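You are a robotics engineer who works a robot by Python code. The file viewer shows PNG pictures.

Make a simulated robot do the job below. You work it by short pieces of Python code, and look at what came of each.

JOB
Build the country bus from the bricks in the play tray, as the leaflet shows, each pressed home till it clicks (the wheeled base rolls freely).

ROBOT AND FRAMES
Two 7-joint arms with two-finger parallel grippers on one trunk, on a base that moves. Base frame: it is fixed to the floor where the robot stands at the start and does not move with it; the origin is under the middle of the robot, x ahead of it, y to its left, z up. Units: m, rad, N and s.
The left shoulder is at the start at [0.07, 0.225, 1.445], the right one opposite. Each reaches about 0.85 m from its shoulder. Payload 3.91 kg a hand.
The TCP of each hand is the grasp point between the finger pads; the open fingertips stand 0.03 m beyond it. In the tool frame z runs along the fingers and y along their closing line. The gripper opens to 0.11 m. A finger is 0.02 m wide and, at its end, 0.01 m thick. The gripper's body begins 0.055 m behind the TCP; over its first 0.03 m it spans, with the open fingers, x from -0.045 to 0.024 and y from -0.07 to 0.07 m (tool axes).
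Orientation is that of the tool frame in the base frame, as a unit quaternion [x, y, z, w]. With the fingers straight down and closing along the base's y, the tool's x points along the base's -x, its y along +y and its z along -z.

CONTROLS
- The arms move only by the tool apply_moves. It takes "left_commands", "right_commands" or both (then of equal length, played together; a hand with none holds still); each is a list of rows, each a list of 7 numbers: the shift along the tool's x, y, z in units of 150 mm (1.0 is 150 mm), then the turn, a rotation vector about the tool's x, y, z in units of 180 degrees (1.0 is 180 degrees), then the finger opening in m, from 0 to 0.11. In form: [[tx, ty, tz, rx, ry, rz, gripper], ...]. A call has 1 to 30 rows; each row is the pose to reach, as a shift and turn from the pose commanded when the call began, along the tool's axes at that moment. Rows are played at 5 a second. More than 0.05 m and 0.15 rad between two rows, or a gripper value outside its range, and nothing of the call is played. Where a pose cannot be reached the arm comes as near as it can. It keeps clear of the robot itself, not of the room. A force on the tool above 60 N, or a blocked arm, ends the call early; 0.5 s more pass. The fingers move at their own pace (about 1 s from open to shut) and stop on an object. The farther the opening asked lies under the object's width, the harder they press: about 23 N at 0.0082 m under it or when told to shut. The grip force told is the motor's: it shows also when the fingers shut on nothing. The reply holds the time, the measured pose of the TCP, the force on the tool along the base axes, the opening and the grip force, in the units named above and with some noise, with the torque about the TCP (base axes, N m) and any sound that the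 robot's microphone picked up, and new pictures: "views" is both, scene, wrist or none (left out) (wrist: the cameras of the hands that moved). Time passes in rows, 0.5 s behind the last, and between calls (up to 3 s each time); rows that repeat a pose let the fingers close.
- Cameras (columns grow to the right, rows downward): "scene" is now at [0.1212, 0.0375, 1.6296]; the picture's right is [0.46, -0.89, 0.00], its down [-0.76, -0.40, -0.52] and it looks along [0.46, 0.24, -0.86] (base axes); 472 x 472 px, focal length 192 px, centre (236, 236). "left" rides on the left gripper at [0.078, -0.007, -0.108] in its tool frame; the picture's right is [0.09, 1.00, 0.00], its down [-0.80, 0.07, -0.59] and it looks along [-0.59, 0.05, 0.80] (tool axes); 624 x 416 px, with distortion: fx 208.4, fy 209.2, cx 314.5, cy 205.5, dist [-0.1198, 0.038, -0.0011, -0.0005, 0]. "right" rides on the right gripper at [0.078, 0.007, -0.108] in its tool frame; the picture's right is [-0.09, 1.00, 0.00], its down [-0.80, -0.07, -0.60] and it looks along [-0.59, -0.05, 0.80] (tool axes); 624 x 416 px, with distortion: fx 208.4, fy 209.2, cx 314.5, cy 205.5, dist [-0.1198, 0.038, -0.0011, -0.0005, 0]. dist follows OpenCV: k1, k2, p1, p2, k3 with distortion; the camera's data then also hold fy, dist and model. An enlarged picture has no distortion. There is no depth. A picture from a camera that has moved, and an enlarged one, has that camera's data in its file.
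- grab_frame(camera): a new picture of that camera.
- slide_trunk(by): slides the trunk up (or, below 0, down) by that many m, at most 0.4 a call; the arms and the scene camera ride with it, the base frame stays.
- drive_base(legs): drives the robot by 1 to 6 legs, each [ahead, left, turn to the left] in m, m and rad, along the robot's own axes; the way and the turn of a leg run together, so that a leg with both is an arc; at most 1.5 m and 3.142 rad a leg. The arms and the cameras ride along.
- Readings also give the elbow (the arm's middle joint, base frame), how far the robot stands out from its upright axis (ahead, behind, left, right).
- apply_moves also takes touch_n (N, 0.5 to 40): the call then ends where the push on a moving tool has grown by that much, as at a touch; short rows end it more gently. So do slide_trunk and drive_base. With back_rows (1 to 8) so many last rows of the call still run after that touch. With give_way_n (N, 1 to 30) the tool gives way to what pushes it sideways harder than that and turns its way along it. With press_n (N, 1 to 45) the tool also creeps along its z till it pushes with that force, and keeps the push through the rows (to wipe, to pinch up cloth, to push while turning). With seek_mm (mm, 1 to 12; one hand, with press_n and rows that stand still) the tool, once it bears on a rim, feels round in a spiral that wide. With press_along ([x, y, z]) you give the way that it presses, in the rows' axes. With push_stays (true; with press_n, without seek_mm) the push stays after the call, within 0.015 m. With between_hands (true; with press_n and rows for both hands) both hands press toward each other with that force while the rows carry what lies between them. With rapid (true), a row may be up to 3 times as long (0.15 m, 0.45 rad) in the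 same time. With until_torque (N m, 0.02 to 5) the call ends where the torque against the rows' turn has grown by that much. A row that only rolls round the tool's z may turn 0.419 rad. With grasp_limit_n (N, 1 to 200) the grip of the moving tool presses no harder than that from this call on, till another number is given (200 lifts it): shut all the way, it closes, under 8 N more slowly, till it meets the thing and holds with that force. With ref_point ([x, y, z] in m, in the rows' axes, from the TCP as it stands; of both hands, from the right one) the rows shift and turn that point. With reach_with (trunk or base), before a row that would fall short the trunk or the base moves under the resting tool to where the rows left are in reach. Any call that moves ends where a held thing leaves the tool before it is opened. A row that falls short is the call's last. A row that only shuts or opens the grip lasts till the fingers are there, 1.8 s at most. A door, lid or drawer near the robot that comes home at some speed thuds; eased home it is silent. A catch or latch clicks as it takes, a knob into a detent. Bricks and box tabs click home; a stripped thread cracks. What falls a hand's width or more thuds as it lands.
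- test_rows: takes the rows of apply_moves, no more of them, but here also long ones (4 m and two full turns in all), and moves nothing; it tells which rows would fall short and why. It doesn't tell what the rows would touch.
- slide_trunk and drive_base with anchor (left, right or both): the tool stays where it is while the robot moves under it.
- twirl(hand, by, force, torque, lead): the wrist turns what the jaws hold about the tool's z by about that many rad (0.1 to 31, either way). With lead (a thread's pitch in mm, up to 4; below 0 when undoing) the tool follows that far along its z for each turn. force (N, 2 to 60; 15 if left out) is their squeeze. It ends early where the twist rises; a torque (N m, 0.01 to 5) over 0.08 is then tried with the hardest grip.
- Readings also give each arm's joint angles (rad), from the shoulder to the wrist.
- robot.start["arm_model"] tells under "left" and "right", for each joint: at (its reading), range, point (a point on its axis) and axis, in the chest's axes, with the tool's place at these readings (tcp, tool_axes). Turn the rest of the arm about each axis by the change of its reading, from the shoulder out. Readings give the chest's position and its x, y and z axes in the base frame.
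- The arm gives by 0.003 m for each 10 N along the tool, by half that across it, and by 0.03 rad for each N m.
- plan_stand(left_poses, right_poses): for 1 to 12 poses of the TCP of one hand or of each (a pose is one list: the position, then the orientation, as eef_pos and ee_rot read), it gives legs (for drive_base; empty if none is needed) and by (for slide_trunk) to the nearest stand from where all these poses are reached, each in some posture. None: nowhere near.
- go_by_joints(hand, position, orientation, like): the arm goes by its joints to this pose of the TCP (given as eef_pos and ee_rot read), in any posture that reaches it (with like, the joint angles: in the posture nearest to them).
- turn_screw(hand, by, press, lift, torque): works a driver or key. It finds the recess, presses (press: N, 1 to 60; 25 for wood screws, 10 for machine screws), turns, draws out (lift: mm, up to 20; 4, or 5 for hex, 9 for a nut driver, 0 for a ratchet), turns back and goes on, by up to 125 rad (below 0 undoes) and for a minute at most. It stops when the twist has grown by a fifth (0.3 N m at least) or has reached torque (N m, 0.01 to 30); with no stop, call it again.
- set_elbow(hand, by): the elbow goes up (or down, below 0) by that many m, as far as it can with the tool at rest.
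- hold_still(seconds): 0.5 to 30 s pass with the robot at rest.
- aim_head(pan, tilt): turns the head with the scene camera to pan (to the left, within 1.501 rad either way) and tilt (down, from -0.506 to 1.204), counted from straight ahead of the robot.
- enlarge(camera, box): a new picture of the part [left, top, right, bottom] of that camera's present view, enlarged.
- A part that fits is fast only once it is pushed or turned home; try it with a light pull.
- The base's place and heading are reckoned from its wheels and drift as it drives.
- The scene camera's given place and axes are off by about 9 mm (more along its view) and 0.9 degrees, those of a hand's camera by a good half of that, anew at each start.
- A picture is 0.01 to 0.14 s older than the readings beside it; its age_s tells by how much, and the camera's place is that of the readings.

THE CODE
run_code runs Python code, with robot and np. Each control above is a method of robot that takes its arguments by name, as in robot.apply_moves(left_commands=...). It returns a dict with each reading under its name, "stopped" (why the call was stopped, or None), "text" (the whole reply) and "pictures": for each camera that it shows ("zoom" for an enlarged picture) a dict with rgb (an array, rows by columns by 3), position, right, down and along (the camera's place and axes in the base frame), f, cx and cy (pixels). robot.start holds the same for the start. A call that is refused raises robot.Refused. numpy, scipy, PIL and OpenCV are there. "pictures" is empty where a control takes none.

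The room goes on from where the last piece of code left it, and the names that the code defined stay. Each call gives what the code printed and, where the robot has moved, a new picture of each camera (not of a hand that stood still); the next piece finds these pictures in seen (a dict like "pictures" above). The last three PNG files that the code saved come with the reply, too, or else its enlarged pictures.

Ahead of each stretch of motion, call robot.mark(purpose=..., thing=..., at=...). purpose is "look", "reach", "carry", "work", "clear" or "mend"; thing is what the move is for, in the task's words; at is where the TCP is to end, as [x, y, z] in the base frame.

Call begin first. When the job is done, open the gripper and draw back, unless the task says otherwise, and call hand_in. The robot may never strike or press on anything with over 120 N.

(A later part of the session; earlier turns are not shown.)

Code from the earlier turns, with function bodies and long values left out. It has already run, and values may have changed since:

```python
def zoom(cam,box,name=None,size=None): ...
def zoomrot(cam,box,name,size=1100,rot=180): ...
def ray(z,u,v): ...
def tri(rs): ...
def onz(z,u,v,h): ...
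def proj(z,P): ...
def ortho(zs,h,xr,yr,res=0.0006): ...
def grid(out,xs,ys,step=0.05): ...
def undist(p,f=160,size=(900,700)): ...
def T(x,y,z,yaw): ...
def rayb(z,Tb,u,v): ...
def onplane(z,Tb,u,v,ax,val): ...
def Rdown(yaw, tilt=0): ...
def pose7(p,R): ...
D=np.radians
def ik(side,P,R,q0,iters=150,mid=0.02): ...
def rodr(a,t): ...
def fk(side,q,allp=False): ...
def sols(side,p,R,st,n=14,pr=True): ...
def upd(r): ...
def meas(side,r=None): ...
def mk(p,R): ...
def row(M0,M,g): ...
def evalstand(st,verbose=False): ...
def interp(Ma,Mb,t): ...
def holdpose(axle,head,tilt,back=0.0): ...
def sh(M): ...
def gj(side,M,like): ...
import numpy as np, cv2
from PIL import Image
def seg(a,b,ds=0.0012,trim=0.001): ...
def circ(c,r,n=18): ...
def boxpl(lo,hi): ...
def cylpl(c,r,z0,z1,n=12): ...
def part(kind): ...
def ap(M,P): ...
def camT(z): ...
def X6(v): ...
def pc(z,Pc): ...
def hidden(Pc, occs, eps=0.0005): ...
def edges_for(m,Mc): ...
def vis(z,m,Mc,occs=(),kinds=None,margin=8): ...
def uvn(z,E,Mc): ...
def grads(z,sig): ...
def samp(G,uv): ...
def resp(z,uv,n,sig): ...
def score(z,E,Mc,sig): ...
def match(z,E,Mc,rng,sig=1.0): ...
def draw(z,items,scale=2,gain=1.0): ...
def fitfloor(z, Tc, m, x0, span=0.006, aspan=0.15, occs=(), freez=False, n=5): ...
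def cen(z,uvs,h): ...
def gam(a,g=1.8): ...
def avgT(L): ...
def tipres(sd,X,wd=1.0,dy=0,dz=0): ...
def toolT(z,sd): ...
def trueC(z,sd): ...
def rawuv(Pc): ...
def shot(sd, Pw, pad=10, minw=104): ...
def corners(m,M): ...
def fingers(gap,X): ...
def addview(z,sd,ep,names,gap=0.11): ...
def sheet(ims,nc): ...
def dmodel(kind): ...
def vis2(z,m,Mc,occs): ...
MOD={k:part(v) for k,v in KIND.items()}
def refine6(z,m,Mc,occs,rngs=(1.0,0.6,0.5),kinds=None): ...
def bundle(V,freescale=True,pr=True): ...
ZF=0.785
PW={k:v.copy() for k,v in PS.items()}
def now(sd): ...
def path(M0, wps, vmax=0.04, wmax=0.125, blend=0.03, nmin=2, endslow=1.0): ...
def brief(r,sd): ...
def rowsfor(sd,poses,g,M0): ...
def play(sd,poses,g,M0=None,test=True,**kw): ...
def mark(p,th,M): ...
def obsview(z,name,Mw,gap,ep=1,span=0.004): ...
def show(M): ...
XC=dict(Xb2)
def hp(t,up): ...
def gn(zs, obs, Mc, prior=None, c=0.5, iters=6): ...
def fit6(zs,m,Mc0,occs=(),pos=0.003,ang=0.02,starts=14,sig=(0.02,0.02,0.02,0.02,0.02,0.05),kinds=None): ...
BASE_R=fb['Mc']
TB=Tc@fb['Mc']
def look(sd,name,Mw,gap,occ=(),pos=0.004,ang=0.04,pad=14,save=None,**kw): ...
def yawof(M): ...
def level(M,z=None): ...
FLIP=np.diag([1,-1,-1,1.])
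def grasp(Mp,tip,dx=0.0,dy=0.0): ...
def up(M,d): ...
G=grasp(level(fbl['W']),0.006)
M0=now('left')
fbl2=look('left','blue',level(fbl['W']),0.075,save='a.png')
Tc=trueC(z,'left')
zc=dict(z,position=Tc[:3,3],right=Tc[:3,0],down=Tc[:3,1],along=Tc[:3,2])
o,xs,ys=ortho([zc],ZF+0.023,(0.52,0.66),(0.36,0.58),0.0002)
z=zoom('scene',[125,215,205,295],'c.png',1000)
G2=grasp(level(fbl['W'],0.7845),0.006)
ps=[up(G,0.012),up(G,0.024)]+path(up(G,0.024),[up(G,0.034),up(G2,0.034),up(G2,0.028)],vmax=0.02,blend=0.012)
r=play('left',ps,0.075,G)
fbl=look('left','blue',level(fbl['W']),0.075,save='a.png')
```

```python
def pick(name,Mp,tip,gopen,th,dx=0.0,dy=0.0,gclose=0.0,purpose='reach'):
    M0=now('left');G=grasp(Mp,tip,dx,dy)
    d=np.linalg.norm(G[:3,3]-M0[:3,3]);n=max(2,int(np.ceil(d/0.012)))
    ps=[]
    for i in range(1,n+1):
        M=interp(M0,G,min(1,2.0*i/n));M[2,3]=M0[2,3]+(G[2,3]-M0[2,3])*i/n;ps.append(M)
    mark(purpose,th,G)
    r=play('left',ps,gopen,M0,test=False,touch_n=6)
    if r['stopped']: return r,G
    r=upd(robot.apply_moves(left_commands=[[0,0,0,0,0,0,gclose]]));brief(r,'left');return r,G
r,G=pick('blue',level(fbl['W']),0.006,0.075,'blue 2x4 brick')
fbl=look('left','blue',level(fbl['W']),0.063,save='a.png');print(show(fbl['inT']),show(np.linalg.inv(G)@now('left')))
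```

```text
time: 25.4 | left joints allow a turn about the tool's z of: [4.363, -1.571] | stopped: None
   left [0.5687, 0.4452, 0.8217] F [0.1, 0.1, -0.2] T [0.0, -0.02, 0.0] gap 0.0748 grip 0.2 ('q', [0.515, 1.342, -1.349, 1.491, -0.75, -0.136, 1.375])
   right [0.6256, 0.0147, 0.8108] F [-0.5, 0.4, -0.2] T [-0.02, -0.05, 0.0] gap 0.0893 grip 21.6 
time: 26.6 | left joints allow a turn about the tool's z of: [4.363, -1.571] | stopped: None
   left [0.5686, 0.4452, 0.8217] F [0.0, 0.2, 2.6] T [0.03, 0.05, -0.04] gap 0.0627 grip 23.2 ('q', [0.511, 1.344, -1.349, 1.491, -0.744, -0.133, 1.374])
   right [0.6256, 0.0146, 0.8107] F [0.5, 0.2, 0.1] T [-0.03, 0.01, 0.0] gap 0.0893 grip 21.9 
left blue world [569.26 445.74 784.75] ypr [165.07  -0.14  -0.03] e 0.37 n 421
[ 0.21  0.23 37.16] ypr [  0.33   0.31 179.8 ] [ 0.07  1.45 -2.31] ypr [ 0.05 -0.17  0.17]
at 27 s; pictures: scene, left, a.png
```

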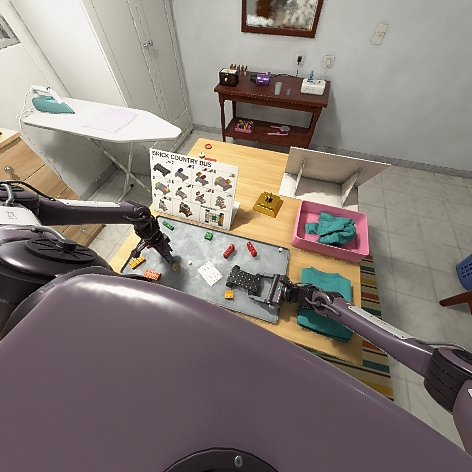

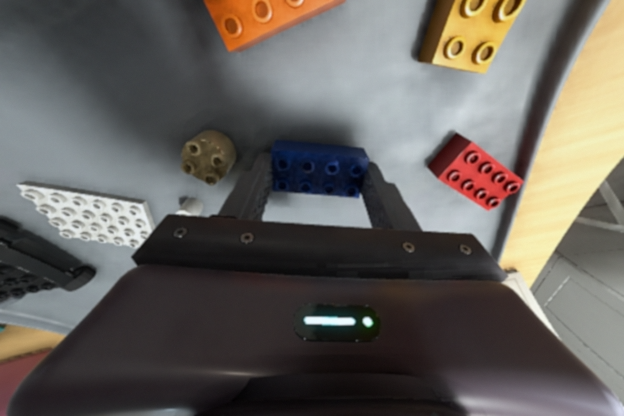

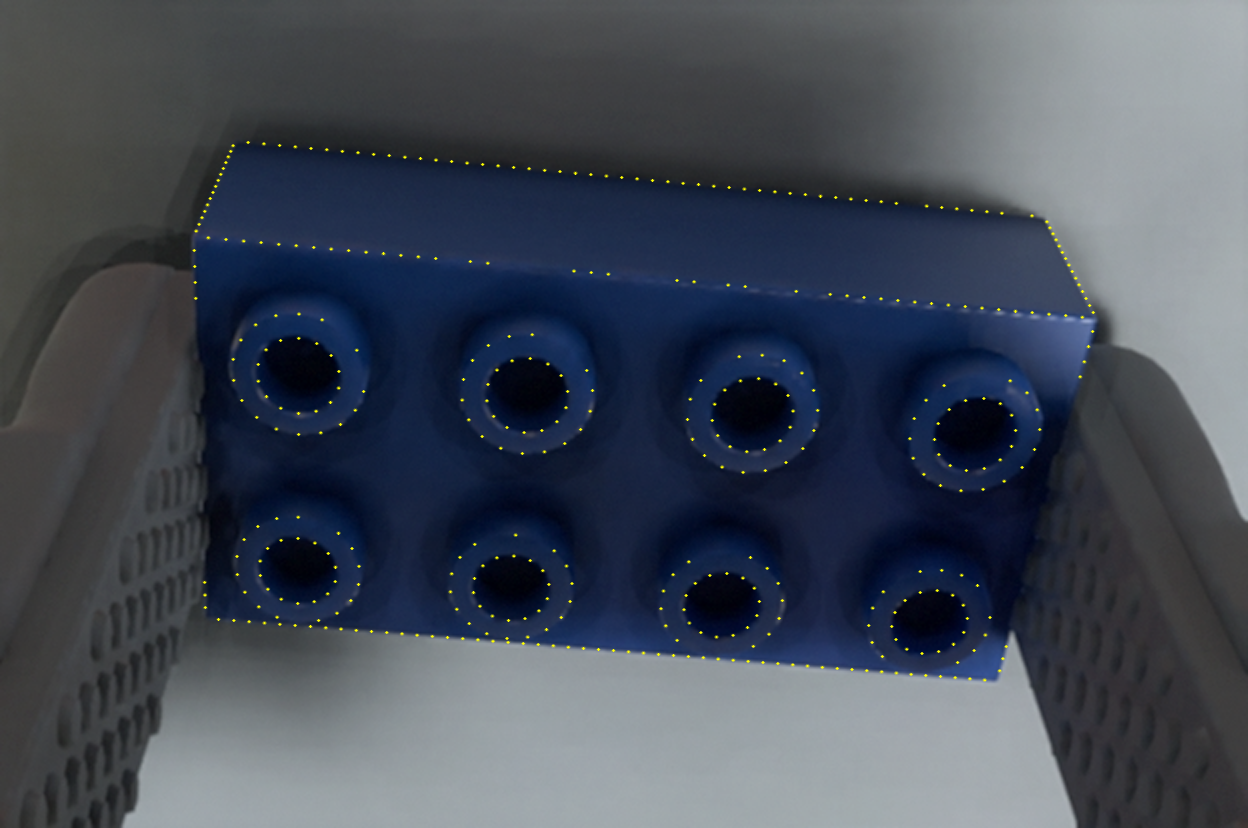

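```python
H=0.0192
SLOT=dict(blue=(-0.016,0,0),amber=(-0.048,0,0),red=(0.016,0,0),slope=(0.048,0,0),lamp1=(0.056,0.024,0),lamp2=(0.056,-0.024,0),g14=(-0.024,0,H),w1=(-0.056,0,H),w2=(0.024,0,H),plate=(-0.016,0,3*H),tan=(-0.048,0,3*H+0.0064),g22=(0,0,3*H+0.0064))
def slot(n_): return T(*SLOT[n_],0)
PLACED=[]
def carry(name,inT,th,hover=0.013,zc=0.06,yaw=0.0,via=None):
    M0=now('left');Gt=level(TB)@slot(name)@T(0,0,hover,yaw)@np.linalg.inv(inT)
    zt=max(ZF+zc+inT[2,3],Gt[2,3]+0.02)
    A=M0.copy();A[2,3]=zt;A=interp(A,up(Gt,zt-Gt[2,3]),0.04);B=interp(A,up(Gt,zt-Gt[2,3]),0.97)
    ps=path(M0,[up(M0,0.02),A]+([] if via is None else via)+[B,Gt],vmax=0.042,wmax=0.13,blend=0.04,endslow=1.4)
    mark('carry',th,Gt);r=play('left',ps,0.0,M0);return r,Gt
r,Gt=carry('blue',fbl['inT'],'blue 2x4 brick')
def measure(name,inT,gap,yaw=0.0,refs=None,save=True):
    # held part and bus, both in the left camera
    Mt=now('left');Mp=Mt@inT
    fh=look('left',name,Mp,gap,pos=0.0012,ang=0.01,starts=6,sig=(0.003,0.002,0.003,0.02,0.01,0.02 if name[:4]!='lamp' else 1e-4),save='a.png' if save else None)
    occ=[(name,fh['W'])]+[(n_,TB@slot(n_)) for n_ in PLACED]
    fb=look('left','base',TB,gap,occ,pos=0.004,ang=0.015,pad=6,save='b.png' if save else None)
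    rel=np.linalg.inv(fb['W']@slot(name)@T(0,0,0,yaw))@fh['W'];print('in hand',show(fh['inT']),'\nrel to slot',show(rel));return fh,fb
fh,fb=measure('blue',fbl['inT'],0.063);print(show(np.linalg.inv(Gt)@now('left')))
```

```text
time: 29.8 | left joints allow a turn about the tool's z of: [4.538, -2.094] | stopped: None
   left [0.621, 0.0684, 0.8609] F [0.4, 0.1, -0.2] T [0.03, 0.01, 0.02] gap 0.0627 grip 22.8 ('q', [0.824, 0.585, -1.477, 1.66, -1.255, -0.618, 1.007])
   right [0.6259, 0.0146, 0.8108] F [0.0, 0.0, 0.4] T [-0.01, -0.07, -0.06] gap 0.0893 grip 21.8 
left blue world [621.1   68.86 825.23] ypr [93.49  0.45 -0.34] e 0.33 n 439
left base world [622.83  83.12 815.92] ypr [93.57  0.23  0.03] e 0.29 n 762
in hand [ 0.22  0.22 37.04] ypr [  0.29  -0.04 179.75] 
rel to slot [1.84 2.62 9.26] ypr [-0.08  0.22 -0.37]
[-0.68 -1.22  1.71] ypr [ 0.17 -0.1  -0.29]
at 30 s; pictures: scene, left, a.png, b.png
```

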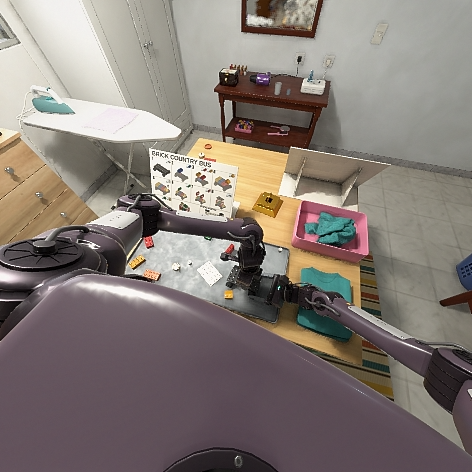

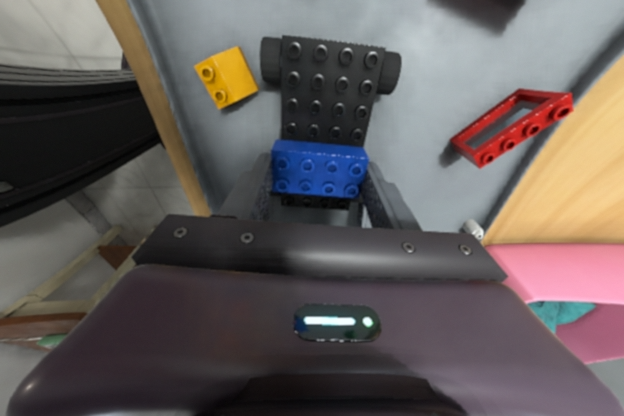

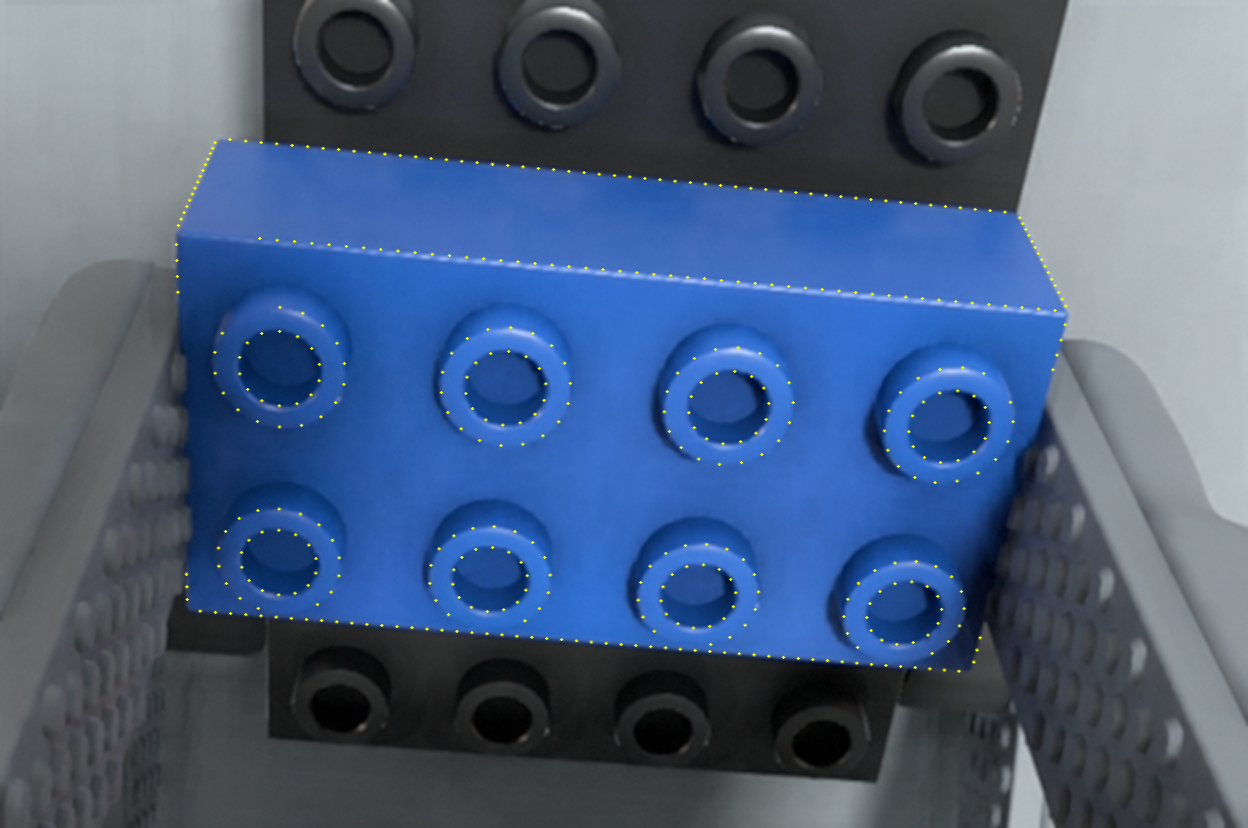

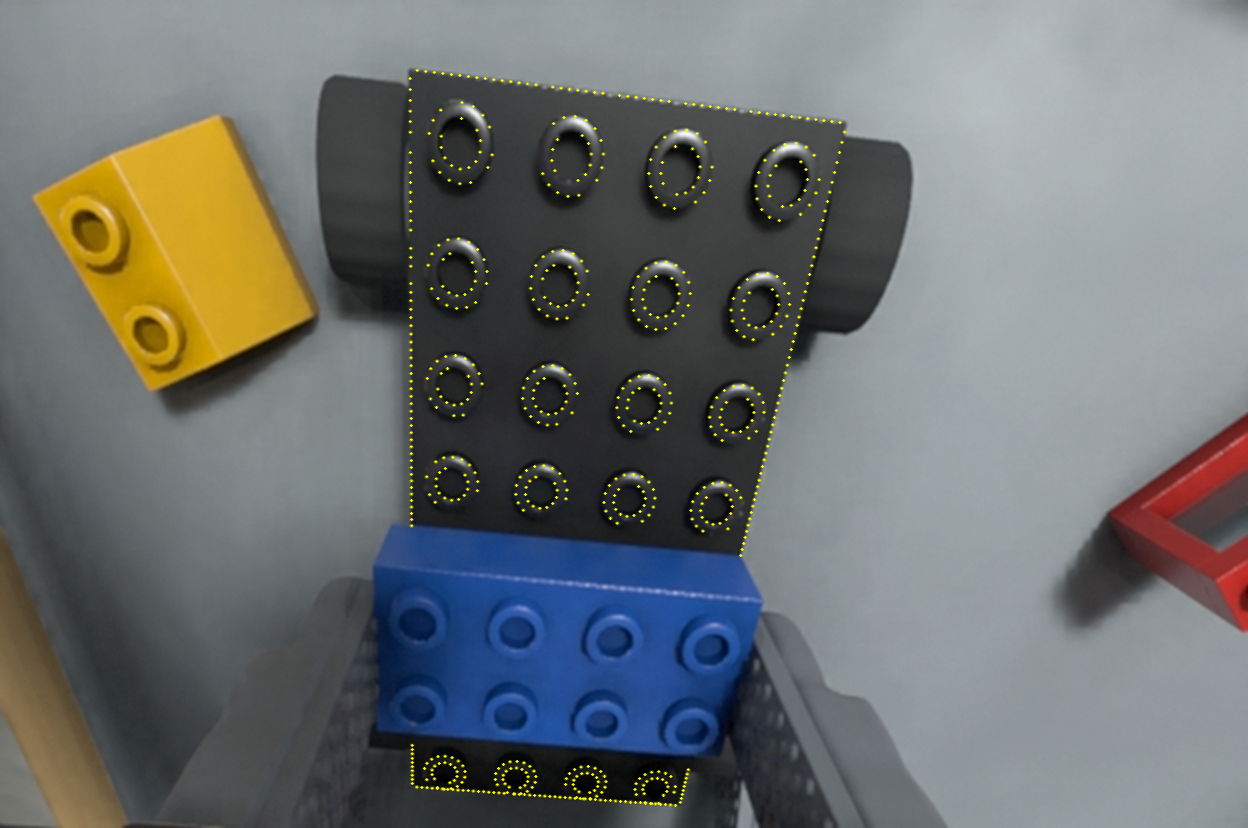

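```python
def lfingers(gap,Mtool,Ci_): return (fingers(gap,np.eye(4))[0],Ci_@Mtool)
def rcheck(name,rel,gap,yaw=0.0,inT=None,save='c.png',pos=0.002):
    # the same, seen from the holding hand; rel = guess of the part's pose in the slot's frame
    p=robot.grab_frame(camera='right')['pictures']['right'];Tc=trueC(p,'right');Ci_=np.linalg.inv(Tc);Wb=Tc@BASE_R
    Sl=slot(name)@T(0,0,0,yaw);Wp=Wb@Sl@rel
    oc=[fingers(0.092,XC['right'])]+([lfingers(gap,Wp@np.linalg.inv(inT),Ci_)] if inT is not None else [])
    zb=shot('right',np.r_[corners(MOD['base'],Wb),corners(MOD[name],Wp)],6)
    pl=[(MOD[n_]['occ'],BASE_R@slot(n_)) for n_ in PLACED if n_!=name]
    fb=fit6(zb,MOD['base'],BASE_R,oc+pl+[(MOD[name]['occ'],Ci_@Wp)],0.001,0.005,4,sig=(0.002,0.002,0.002,0.01,0.01,0.01))
    zp=shot('right',corners(MOD[name],Wp),12)
    fp=fit6(zp,MOD[name],fb['Mc']@Sl@rel,oc+pl,pos,0.01,10,sig=(0.004,0.004,0.004,0.02,0.02,0.02 if name[:4]!='lamp' else 1e-4))
    rr=np.linalg.inv(fb['Mc']@Sl)@fp['Mc'];print('right cam: rel',show(rr),'e',fb['e'],fp['e'],fb['n'],fp['n'],'base moved',show(np.linalg.inv(BASE_R)@fb['Mc']))
    if save: Image.fromarray(np.vstack([draw(zp,[(fp['obs'][0][0],fp['Mc'],(0,255,255))],2,1.2),draw(zb,[(fb['obs'][0][0],fb['Mc'],(255,255,0))],2,1.2)])).save(save)
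    return rr,fp,fb
rel=np.linalg.inv(fb['W']@slot('blue'))@fh['W']
rr,fp,fb2=rcheck('blue',rel,0.063,inT=fh['inT'])
```

```text
right cam: rel [1.83 2.45 8.9 ] ypr [-0.22  0.28 -0.21] e 0.31 0.29 645 434 base moved [-0.15  0.01  0.25] ypr [ 0.01 -0.22 -0.02]
at 30 s; pictures: c.png
```

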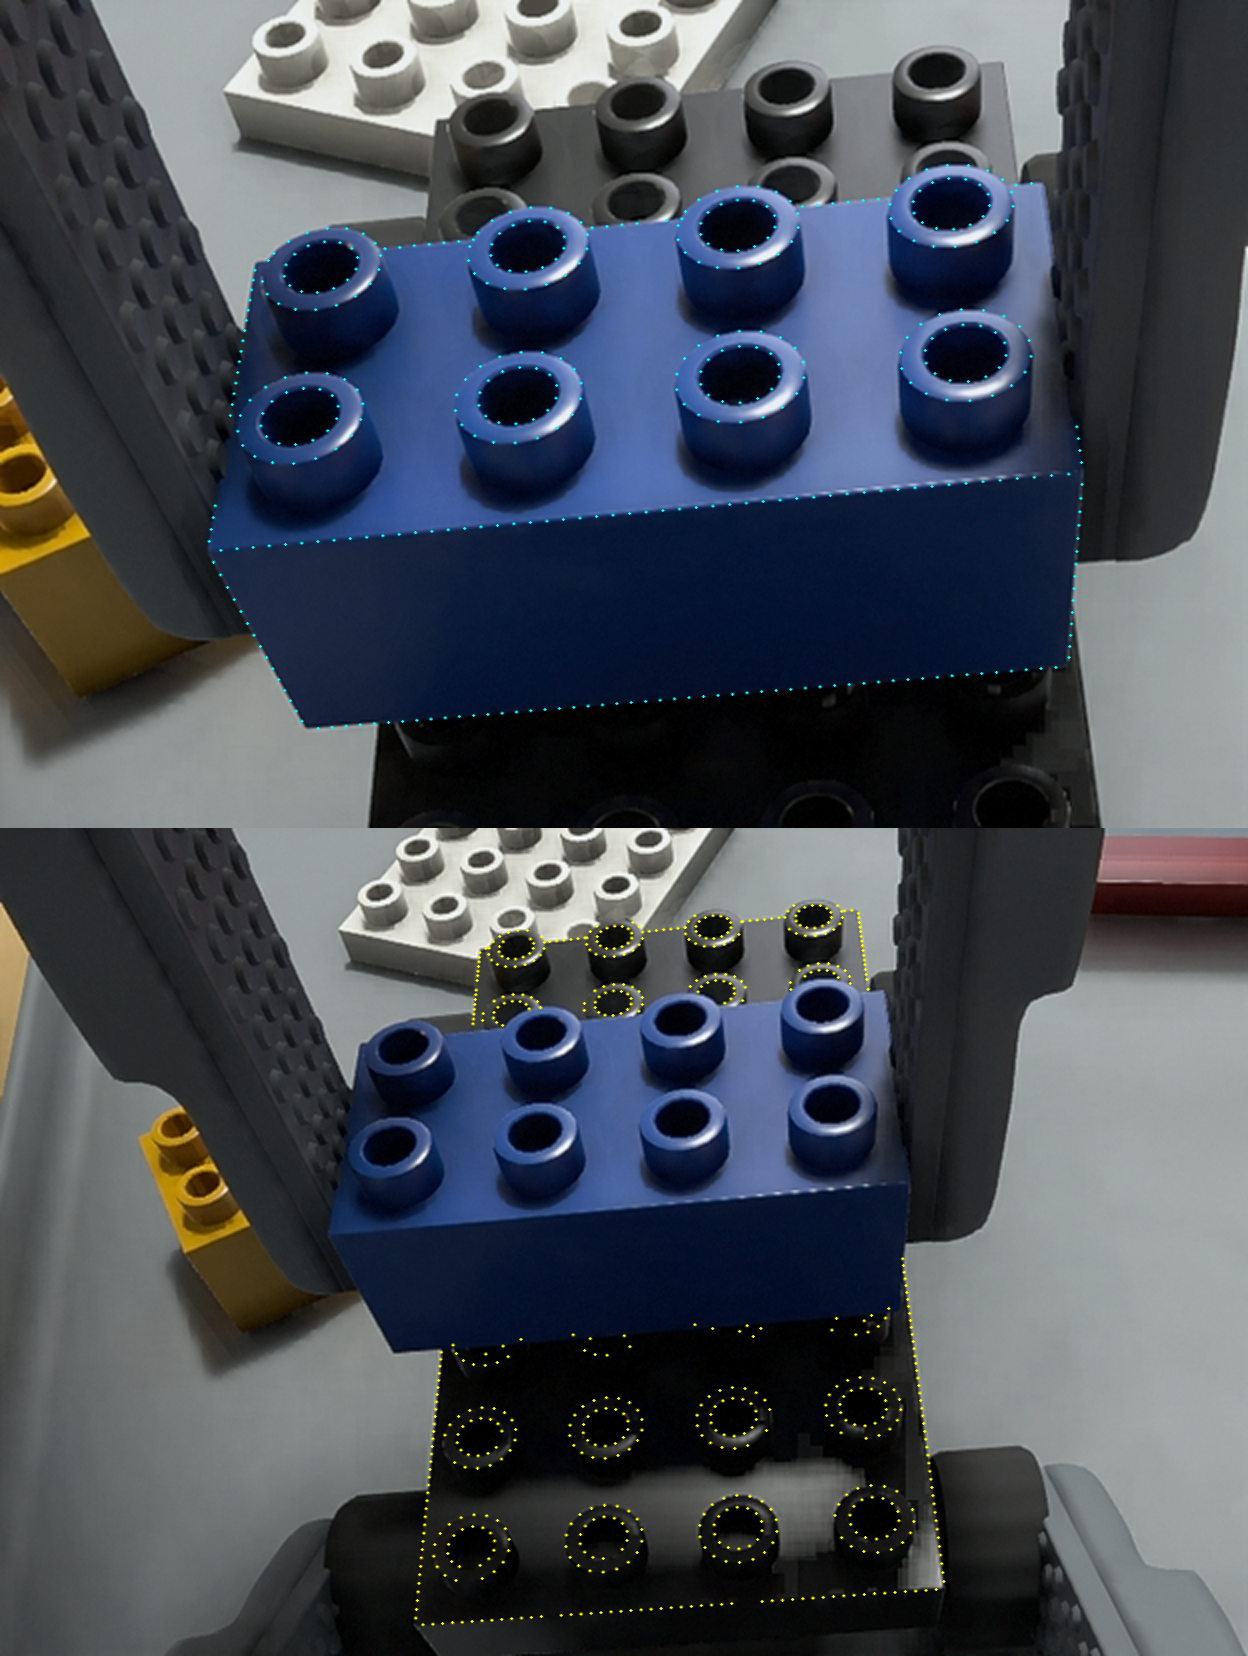

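```python
def relavg(a,b,w_=0.5): return interp(a,b,w_)
def nudge(rel,inT,zto,purpose,th,g=0.0,rot=True,**kw):
    # move the held part from rel (slot frame) to (0,0,zto)
    tgt=T(0,0,zto,0)
    if not rot: tgt[:3,:3]=rel[:3,:3]
    Dm=inT@np.linalg.inv(rel)@tgt@np.linalg.inv(inT)
    M0=now('left');mark(purpose,th,M0@Dm)
    a=interp(np.eye(4),Dm,1.0);a[2,3]*=0.5
    r=upd(robot.apply_moves(left_commands=[row(np.eye(4),a,g),row(np.eye(4),Dm,g)],**kw));brief(r,'left');return r
r=nudge(relavg(rel,rr),fh['inT'],0.0058,'carry','blue 2x4 brick')
TB=fb['W']
fh,fb=measure('blue',fh['inT'],0.063,save=False);rel=np.linalg.inv(fb['W']@slot('blue'))@fh['W']
rr,fp,fb2=rcheck('blue',rel,0.063,inT=fh['inT'],save=None)
```

```text
time: 31.1 | left joints allow a turn about the tool's z of: [4.538, -2.094] | stopped: None
   left [0.6231, 0.0667, 0.8603] F [0.3, 0.5, 0.1] T [0.01, 0.02, 0.05] gap 0.0627 grip 23.2 ('q', [0.827, 0.567, -1.475, 1.63, -1.26, -0.607, 1.0])
   right [0.626, 0.0145, 0.8108] F [0.2, -0.3, 0.3] T [0.0, 0.0, 0.0] gap 0.0893 grip 21.7 
left blue world [624.74  66.57 823.  ] ypr [93.49  0.27  0.41] e 0.33 n 440
left base world [623.31  82.66 816.23] ypr [93.55  0.25  0.21] e 0.31 n 775
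in hand [ 0.2   0.21 37.03] ypr [  0.32  -0.12 179.77] 
rel to slot [-0.18 -0.4   6.71] ypr [-0.06  0.02  0.2 ]
right cam: rel [-0.2  -0.6   6.43] ypr [-0.12  0.02  0.43] e 0.32 0.32 646 440 base moved [-0.15 -0.    0.2 ] ypr [ 0.01 -0.17 -0.03]
at 31 s; pictures: scene, left, 161_zoom.png, 164_zoom.png, 166_zoom.png
```

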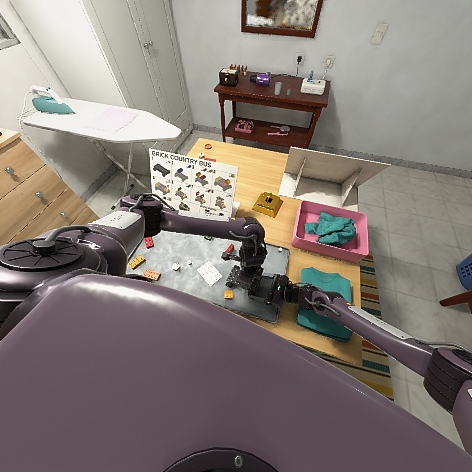

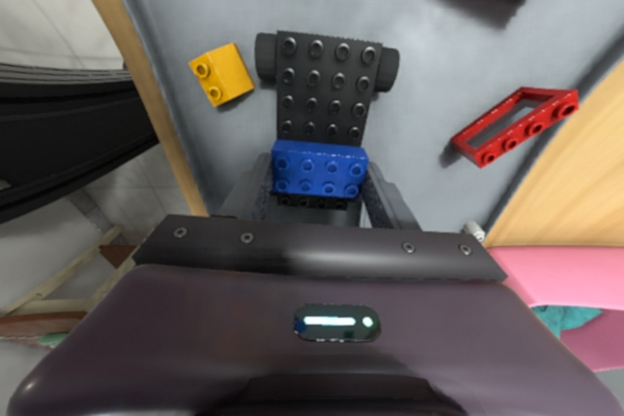

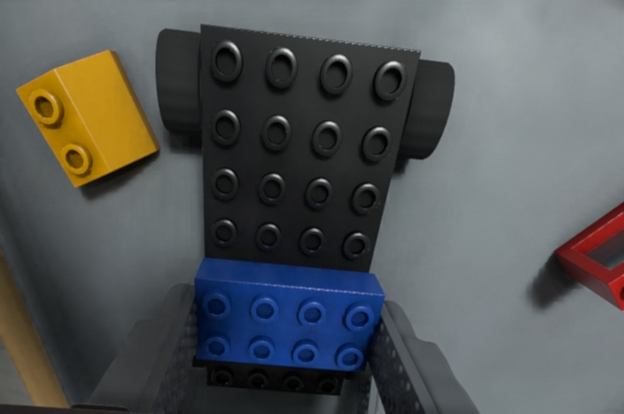

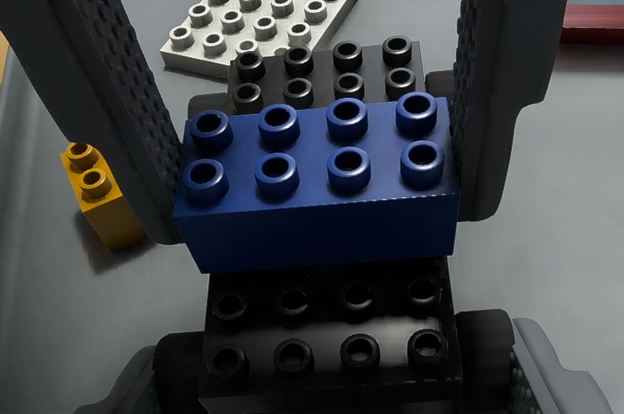

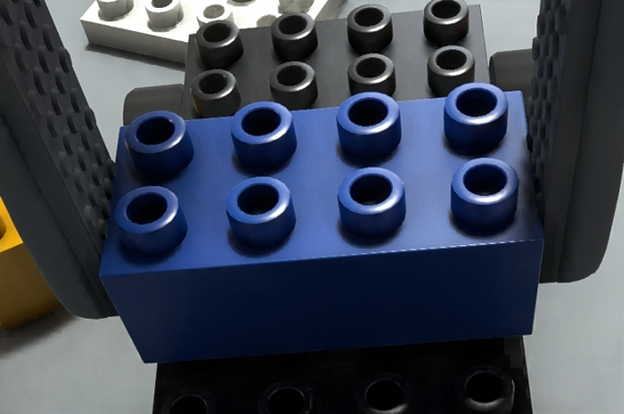

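```python
def tooldelta(rel,inT,tgt): return inT@np.linalg.inv(rel)@tgt@np.linalg.inv(inT)
ra=relavg(rel,rr);inT=fh['inT']
def keeprot(rel,x,y,z):
    M=rel.copy();M[:3,3]=[x,y,z];return M
rows=[row(np.eye(4),tooldelta(ra,inT,keeprot(ra,0,0,z_)),0.0) for z_ in (0.0050,0.0035,0.002,0.0005,-0.001,-0.002)]
mark('work','blue 2x4 brick',now('left')@tooldelta(ra,inT,T(0,0,0,0)))
r=upd(robot.apply_moves(left_commands=rows,touch_n=4));brief(r,'left')
fh,fb=measure('blue',fh['inT'],0.063,save=False);rel=np.linalg.inv(fb['W']@slot('blue'))@fh['W']
rr,fp,fb2=rcheck('blue',rel,0.063,inT=fh['inT'],save='c.png')
```

```text
time: 32.4 | left joints allow a turn about the tool's z of: [4.538, -2.094] | stopped in row 4 (left hand): the force on the tool changed by as much as was asked; the commanded pose now lies on the row's line, as far along as the tool got | stopped: stopped in row 4 (left hand): the force on the tool changed by as much as was asked; the commanded pose now lies on the row's line, as far along as the tool got
   left [0.6227, 0.0662, 0.8568] F [0.9, 0.2, 0.9] T [-0.03, 0.0, 0.04] gap 0.0627 grip 22.5 ('q', [0.82, 0.569, -1.477, 1.628, -1.248, -0.613, 0.995])
   right [0.6257, 0.0145, 0.8107] F [-0.5, -0.5, 0.0] T [-0.01, -0.04, 0.03] gap 0.0893 grip 21.6 
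left blue world [622.99  67.37 819.33] ypr [93.63  0.45  0.14] e 0.33 n 440
left base world [622.1   83.35 815.45] ypr [93.62  0.36  0.12] e 0.34 n 735
in hand [ 0.19  0.22 37.03] ypr [  0.31  -0.15 179.75] 
rel to slot [-0.04  0.13  3.77] ypr [0.01 0.08 0.01]
right cam: rel [0.18 0.03 3.43] ypr [-0.08  0.14  0.2 ] e 0.29 0.29 686 429 base moved [-0.24 -0.01  0.31] ypr [ 0.02 -0.23  0.01]
at 32 s; pictures: scene, c.png
```

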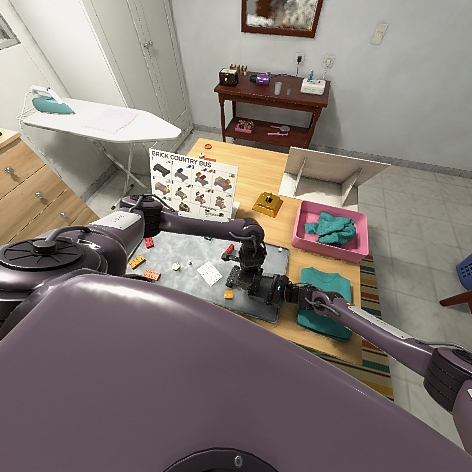

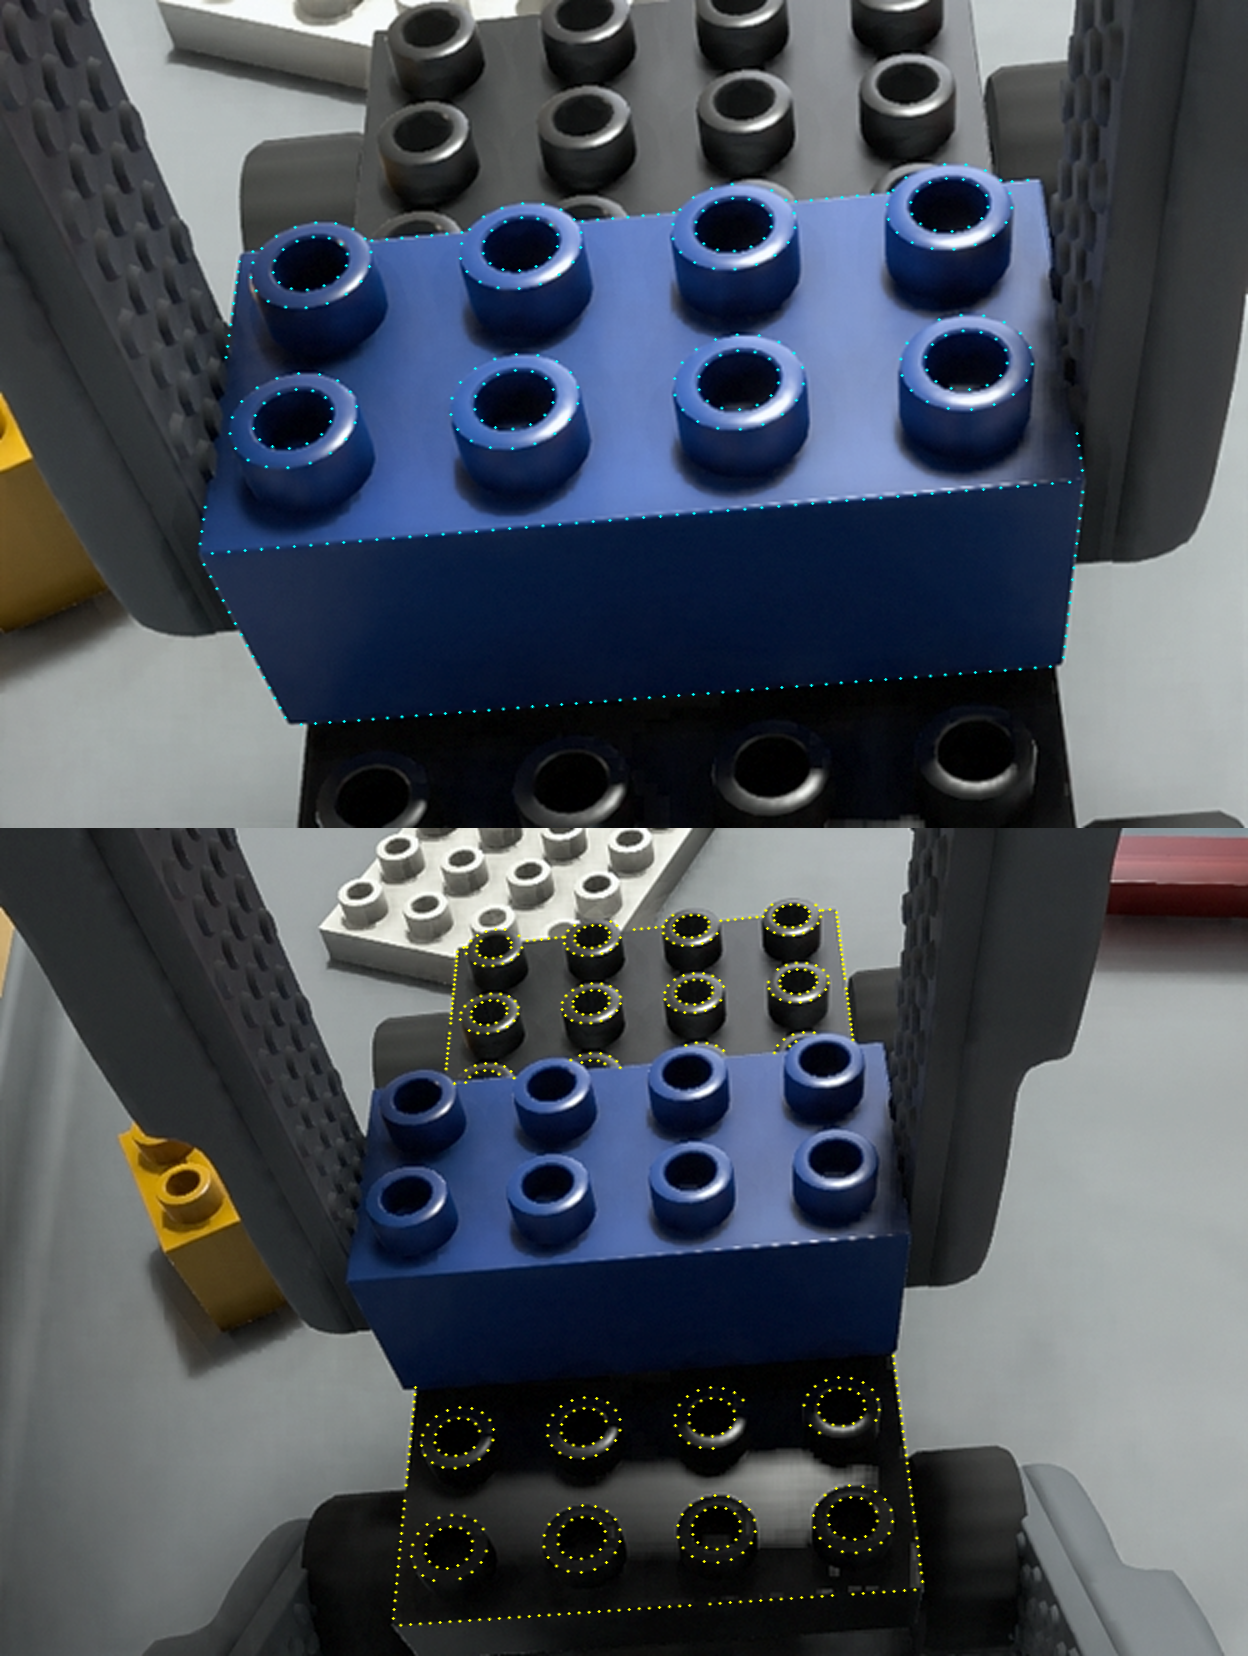

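```python
r=upd(robot.apply_moves(left_commands=[[0,0,0,0,0,0,0.0]]*6,press_n=22));brief(r,'left');print([k for k in r.keys()])
fh,fb=measure('blue',fh['inT'],0.063,save=False);rel=np.linalg.inv(fb['W']@slot('blue'))@fh['W']
rr,fp,fb2=rcheck('blue',rel,0.063,inT=fh['inT'],save='c.png')
```

```text
time: 34.0 | left joints allow a turn about the tool's z of: [4.538, -2.269] | stopped: None
   left [0.6225, 0.0664, 0.8535] F [-2.1, 2.4, 18.0] T [0.09, 0.08, 0.09] gap 0.0627 grip 23.1 ('q', [0.819, 0.564, -1.478, 1.614, -1.239, -0.611, 0.983])
   right [0.6257, 0.0144, 0.8107] F [0.7, 0.3, -1.0] T [-0.02, 0.0, 0.09] gap 0.0893 grip 21.7 
['stopped', 'text', 'time', 'left_eef_pos', 'left_ee_rot', 'left_ft_force', 'left_mean force', 'left_torque', 'left_finger_gap', 'left_gripper_force', 'left_joint angles', 'left_elbow', 'right_eef_pos', 'right_ee_rot', 'right_ft_force', 'right_mean force', 'right_torque', 'right_finger_gap', 'right_gripper_force', 'right_joint angles', 'right_elbow', "left joints allow a turn about the tool's z of", 'trunk travel left (down, up)', 'robot x, y, heading', 'stands out', 'chest position', 'chest axes', 'head pan, tilt', 'pictures']
left blue world [624.11  65.58 816.55] ypr [93.65  0.37  0.23] e 0.3 n 441
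left base world [623.16  81.59 815.05] ypr [93.65  0.33  0.19] e 0.33 n 713
in hand [ 0.17  0.21 37.05] ypr [  0.3   -0.16 179.74] 
rel to slot [-0.05  0.07  1.41] ypr [0.01 0.04 0.04]
right cam: rel [0.26 0.04 1.39] ypr [-0.03  0.08  0.25] e 0.3 0.27 734 423 base moved [-0.26 -0.02  0.33] ypr [ 0.01 -0.24  0.01]
at 34 s; pictures: scene, c.png
```

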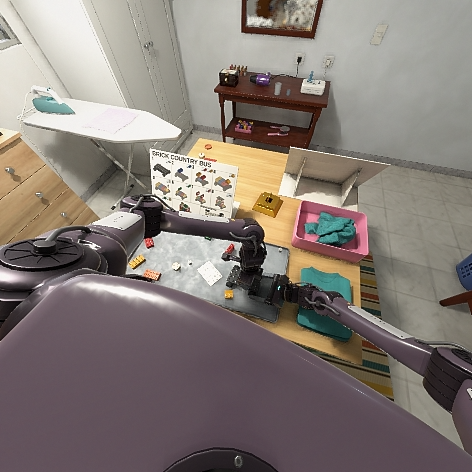

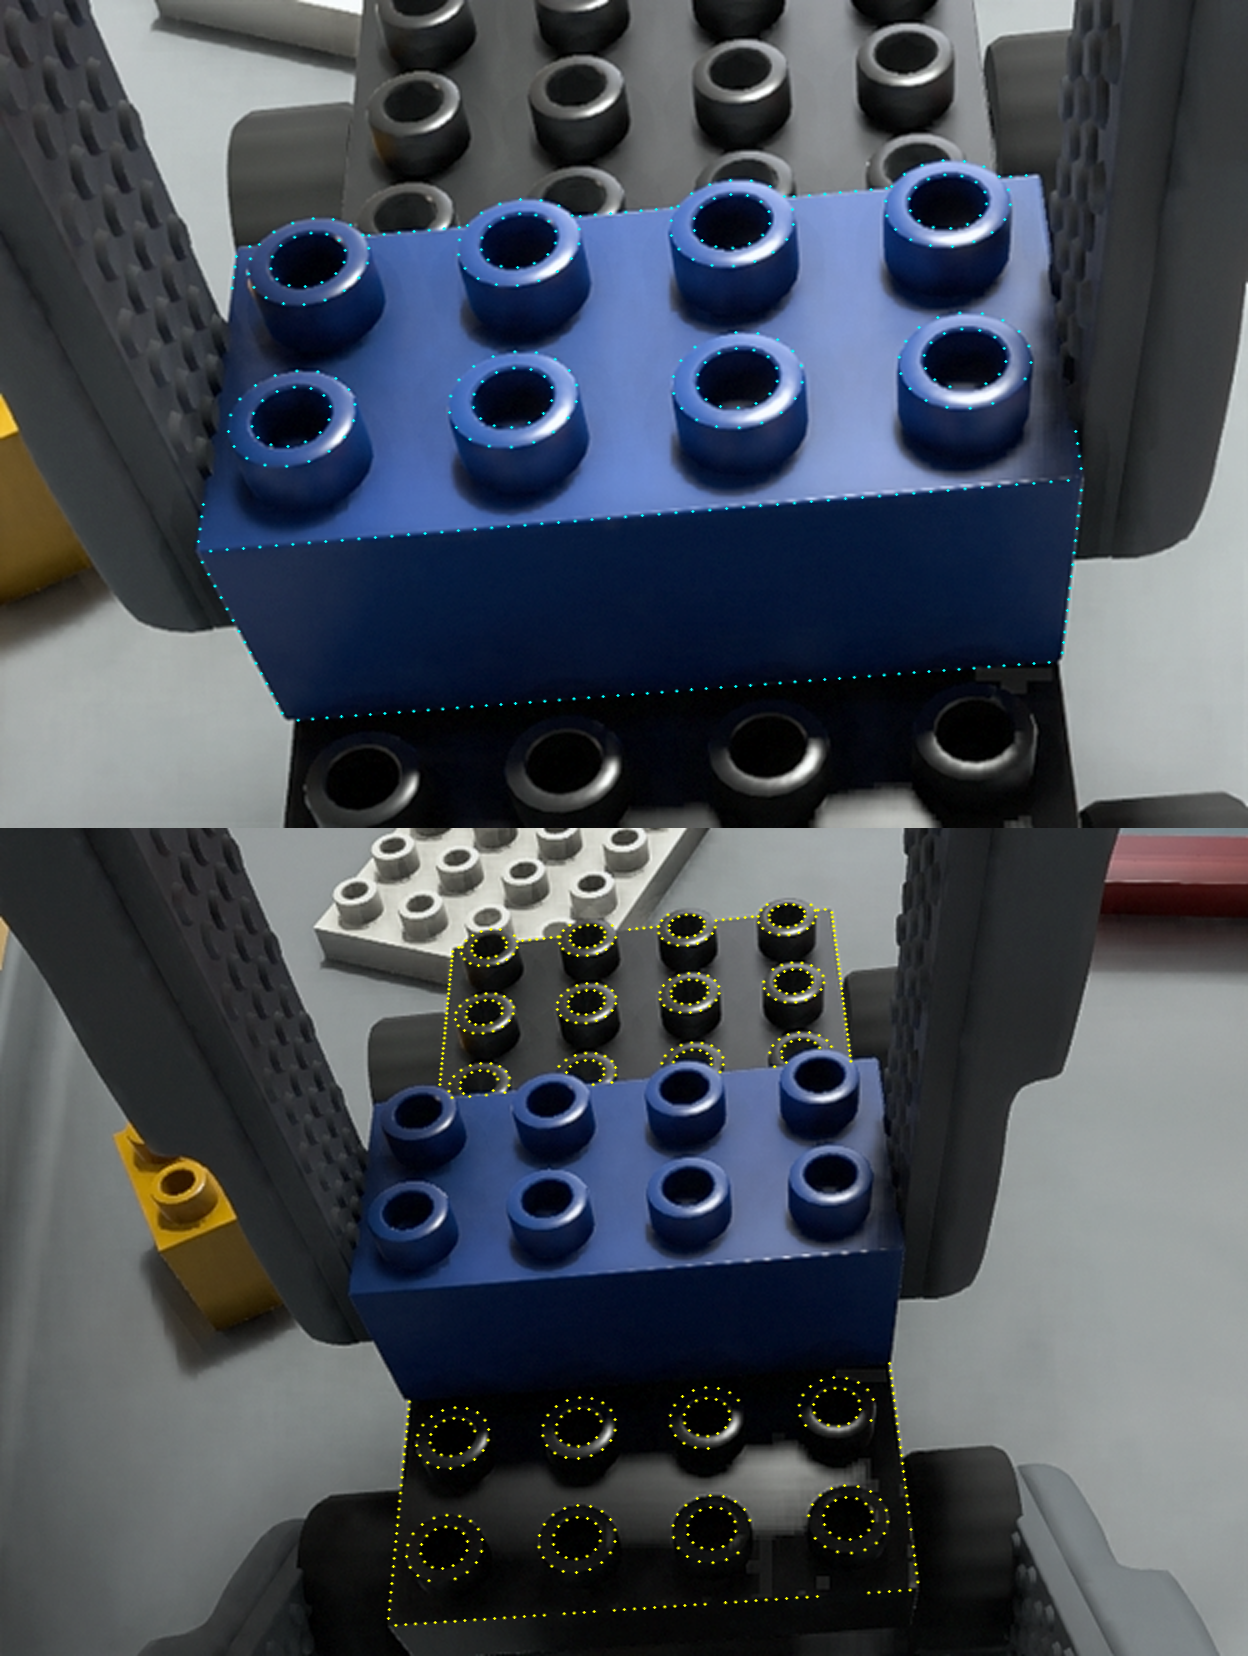

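```python
r=upd(robot.apply_moves(left_commands=[[0,0,0,0,0,0,0.0]]*6,press_n=33));brief(r,'left')
fh,fb=measure('blue',fh['inT'],0.063,save=False);rel=np.linalg.inv(fb['W']@slot('blue'))@fh['W']
rr,fp,fb2=rcheck('blue',rel,0.063,inT=fh['inT'],save='c.png')
```

```text
time: 35.3 | left joints allow a turn about the tool's z of: [4.538, -5.411] | heard: click | stopped: None
   left [0.6223, 0.0659, 0.8525] F [-5.0, 4.9, 31.7] T [0.12, 0.01, 0.05] gap 0.0627 grip 22.8 ('q', [0.815, 0.562, -1.48, 1.607, -1.229, -0.614, 0.97])
   right [0.6257, 0.0143, 0.8107] F [3.6, -0.9, 0.6] T [-0.04, -0.01, 0.04] gap 0.0893 grip 21.4 
left blue world [623.63  66.23 816.36] ypr [93.67  0.32 -0.03] e 0.29 n 440
left base world [622.66  82.26 815.93] ypr [93.64  0.33  0.21] e 0.34 n 680
in hand [ 0.34  0.19 35.84] ypr [  0.17  -0.07 179.72] 
rel to slot [-0.07  0.05  0.34] ypr [ 0.03 -0.01 -0.24]
right cam: rel [0.27 0.01 0.01] ypr [-0.05 -0.03  0.  ] e 0.31 0.3 752 423 base moved [-0.32 -0.02  0.42] ypr [ 0.03 -0.25 -0.03]
at 35 s; pictures: scene, c.png
```

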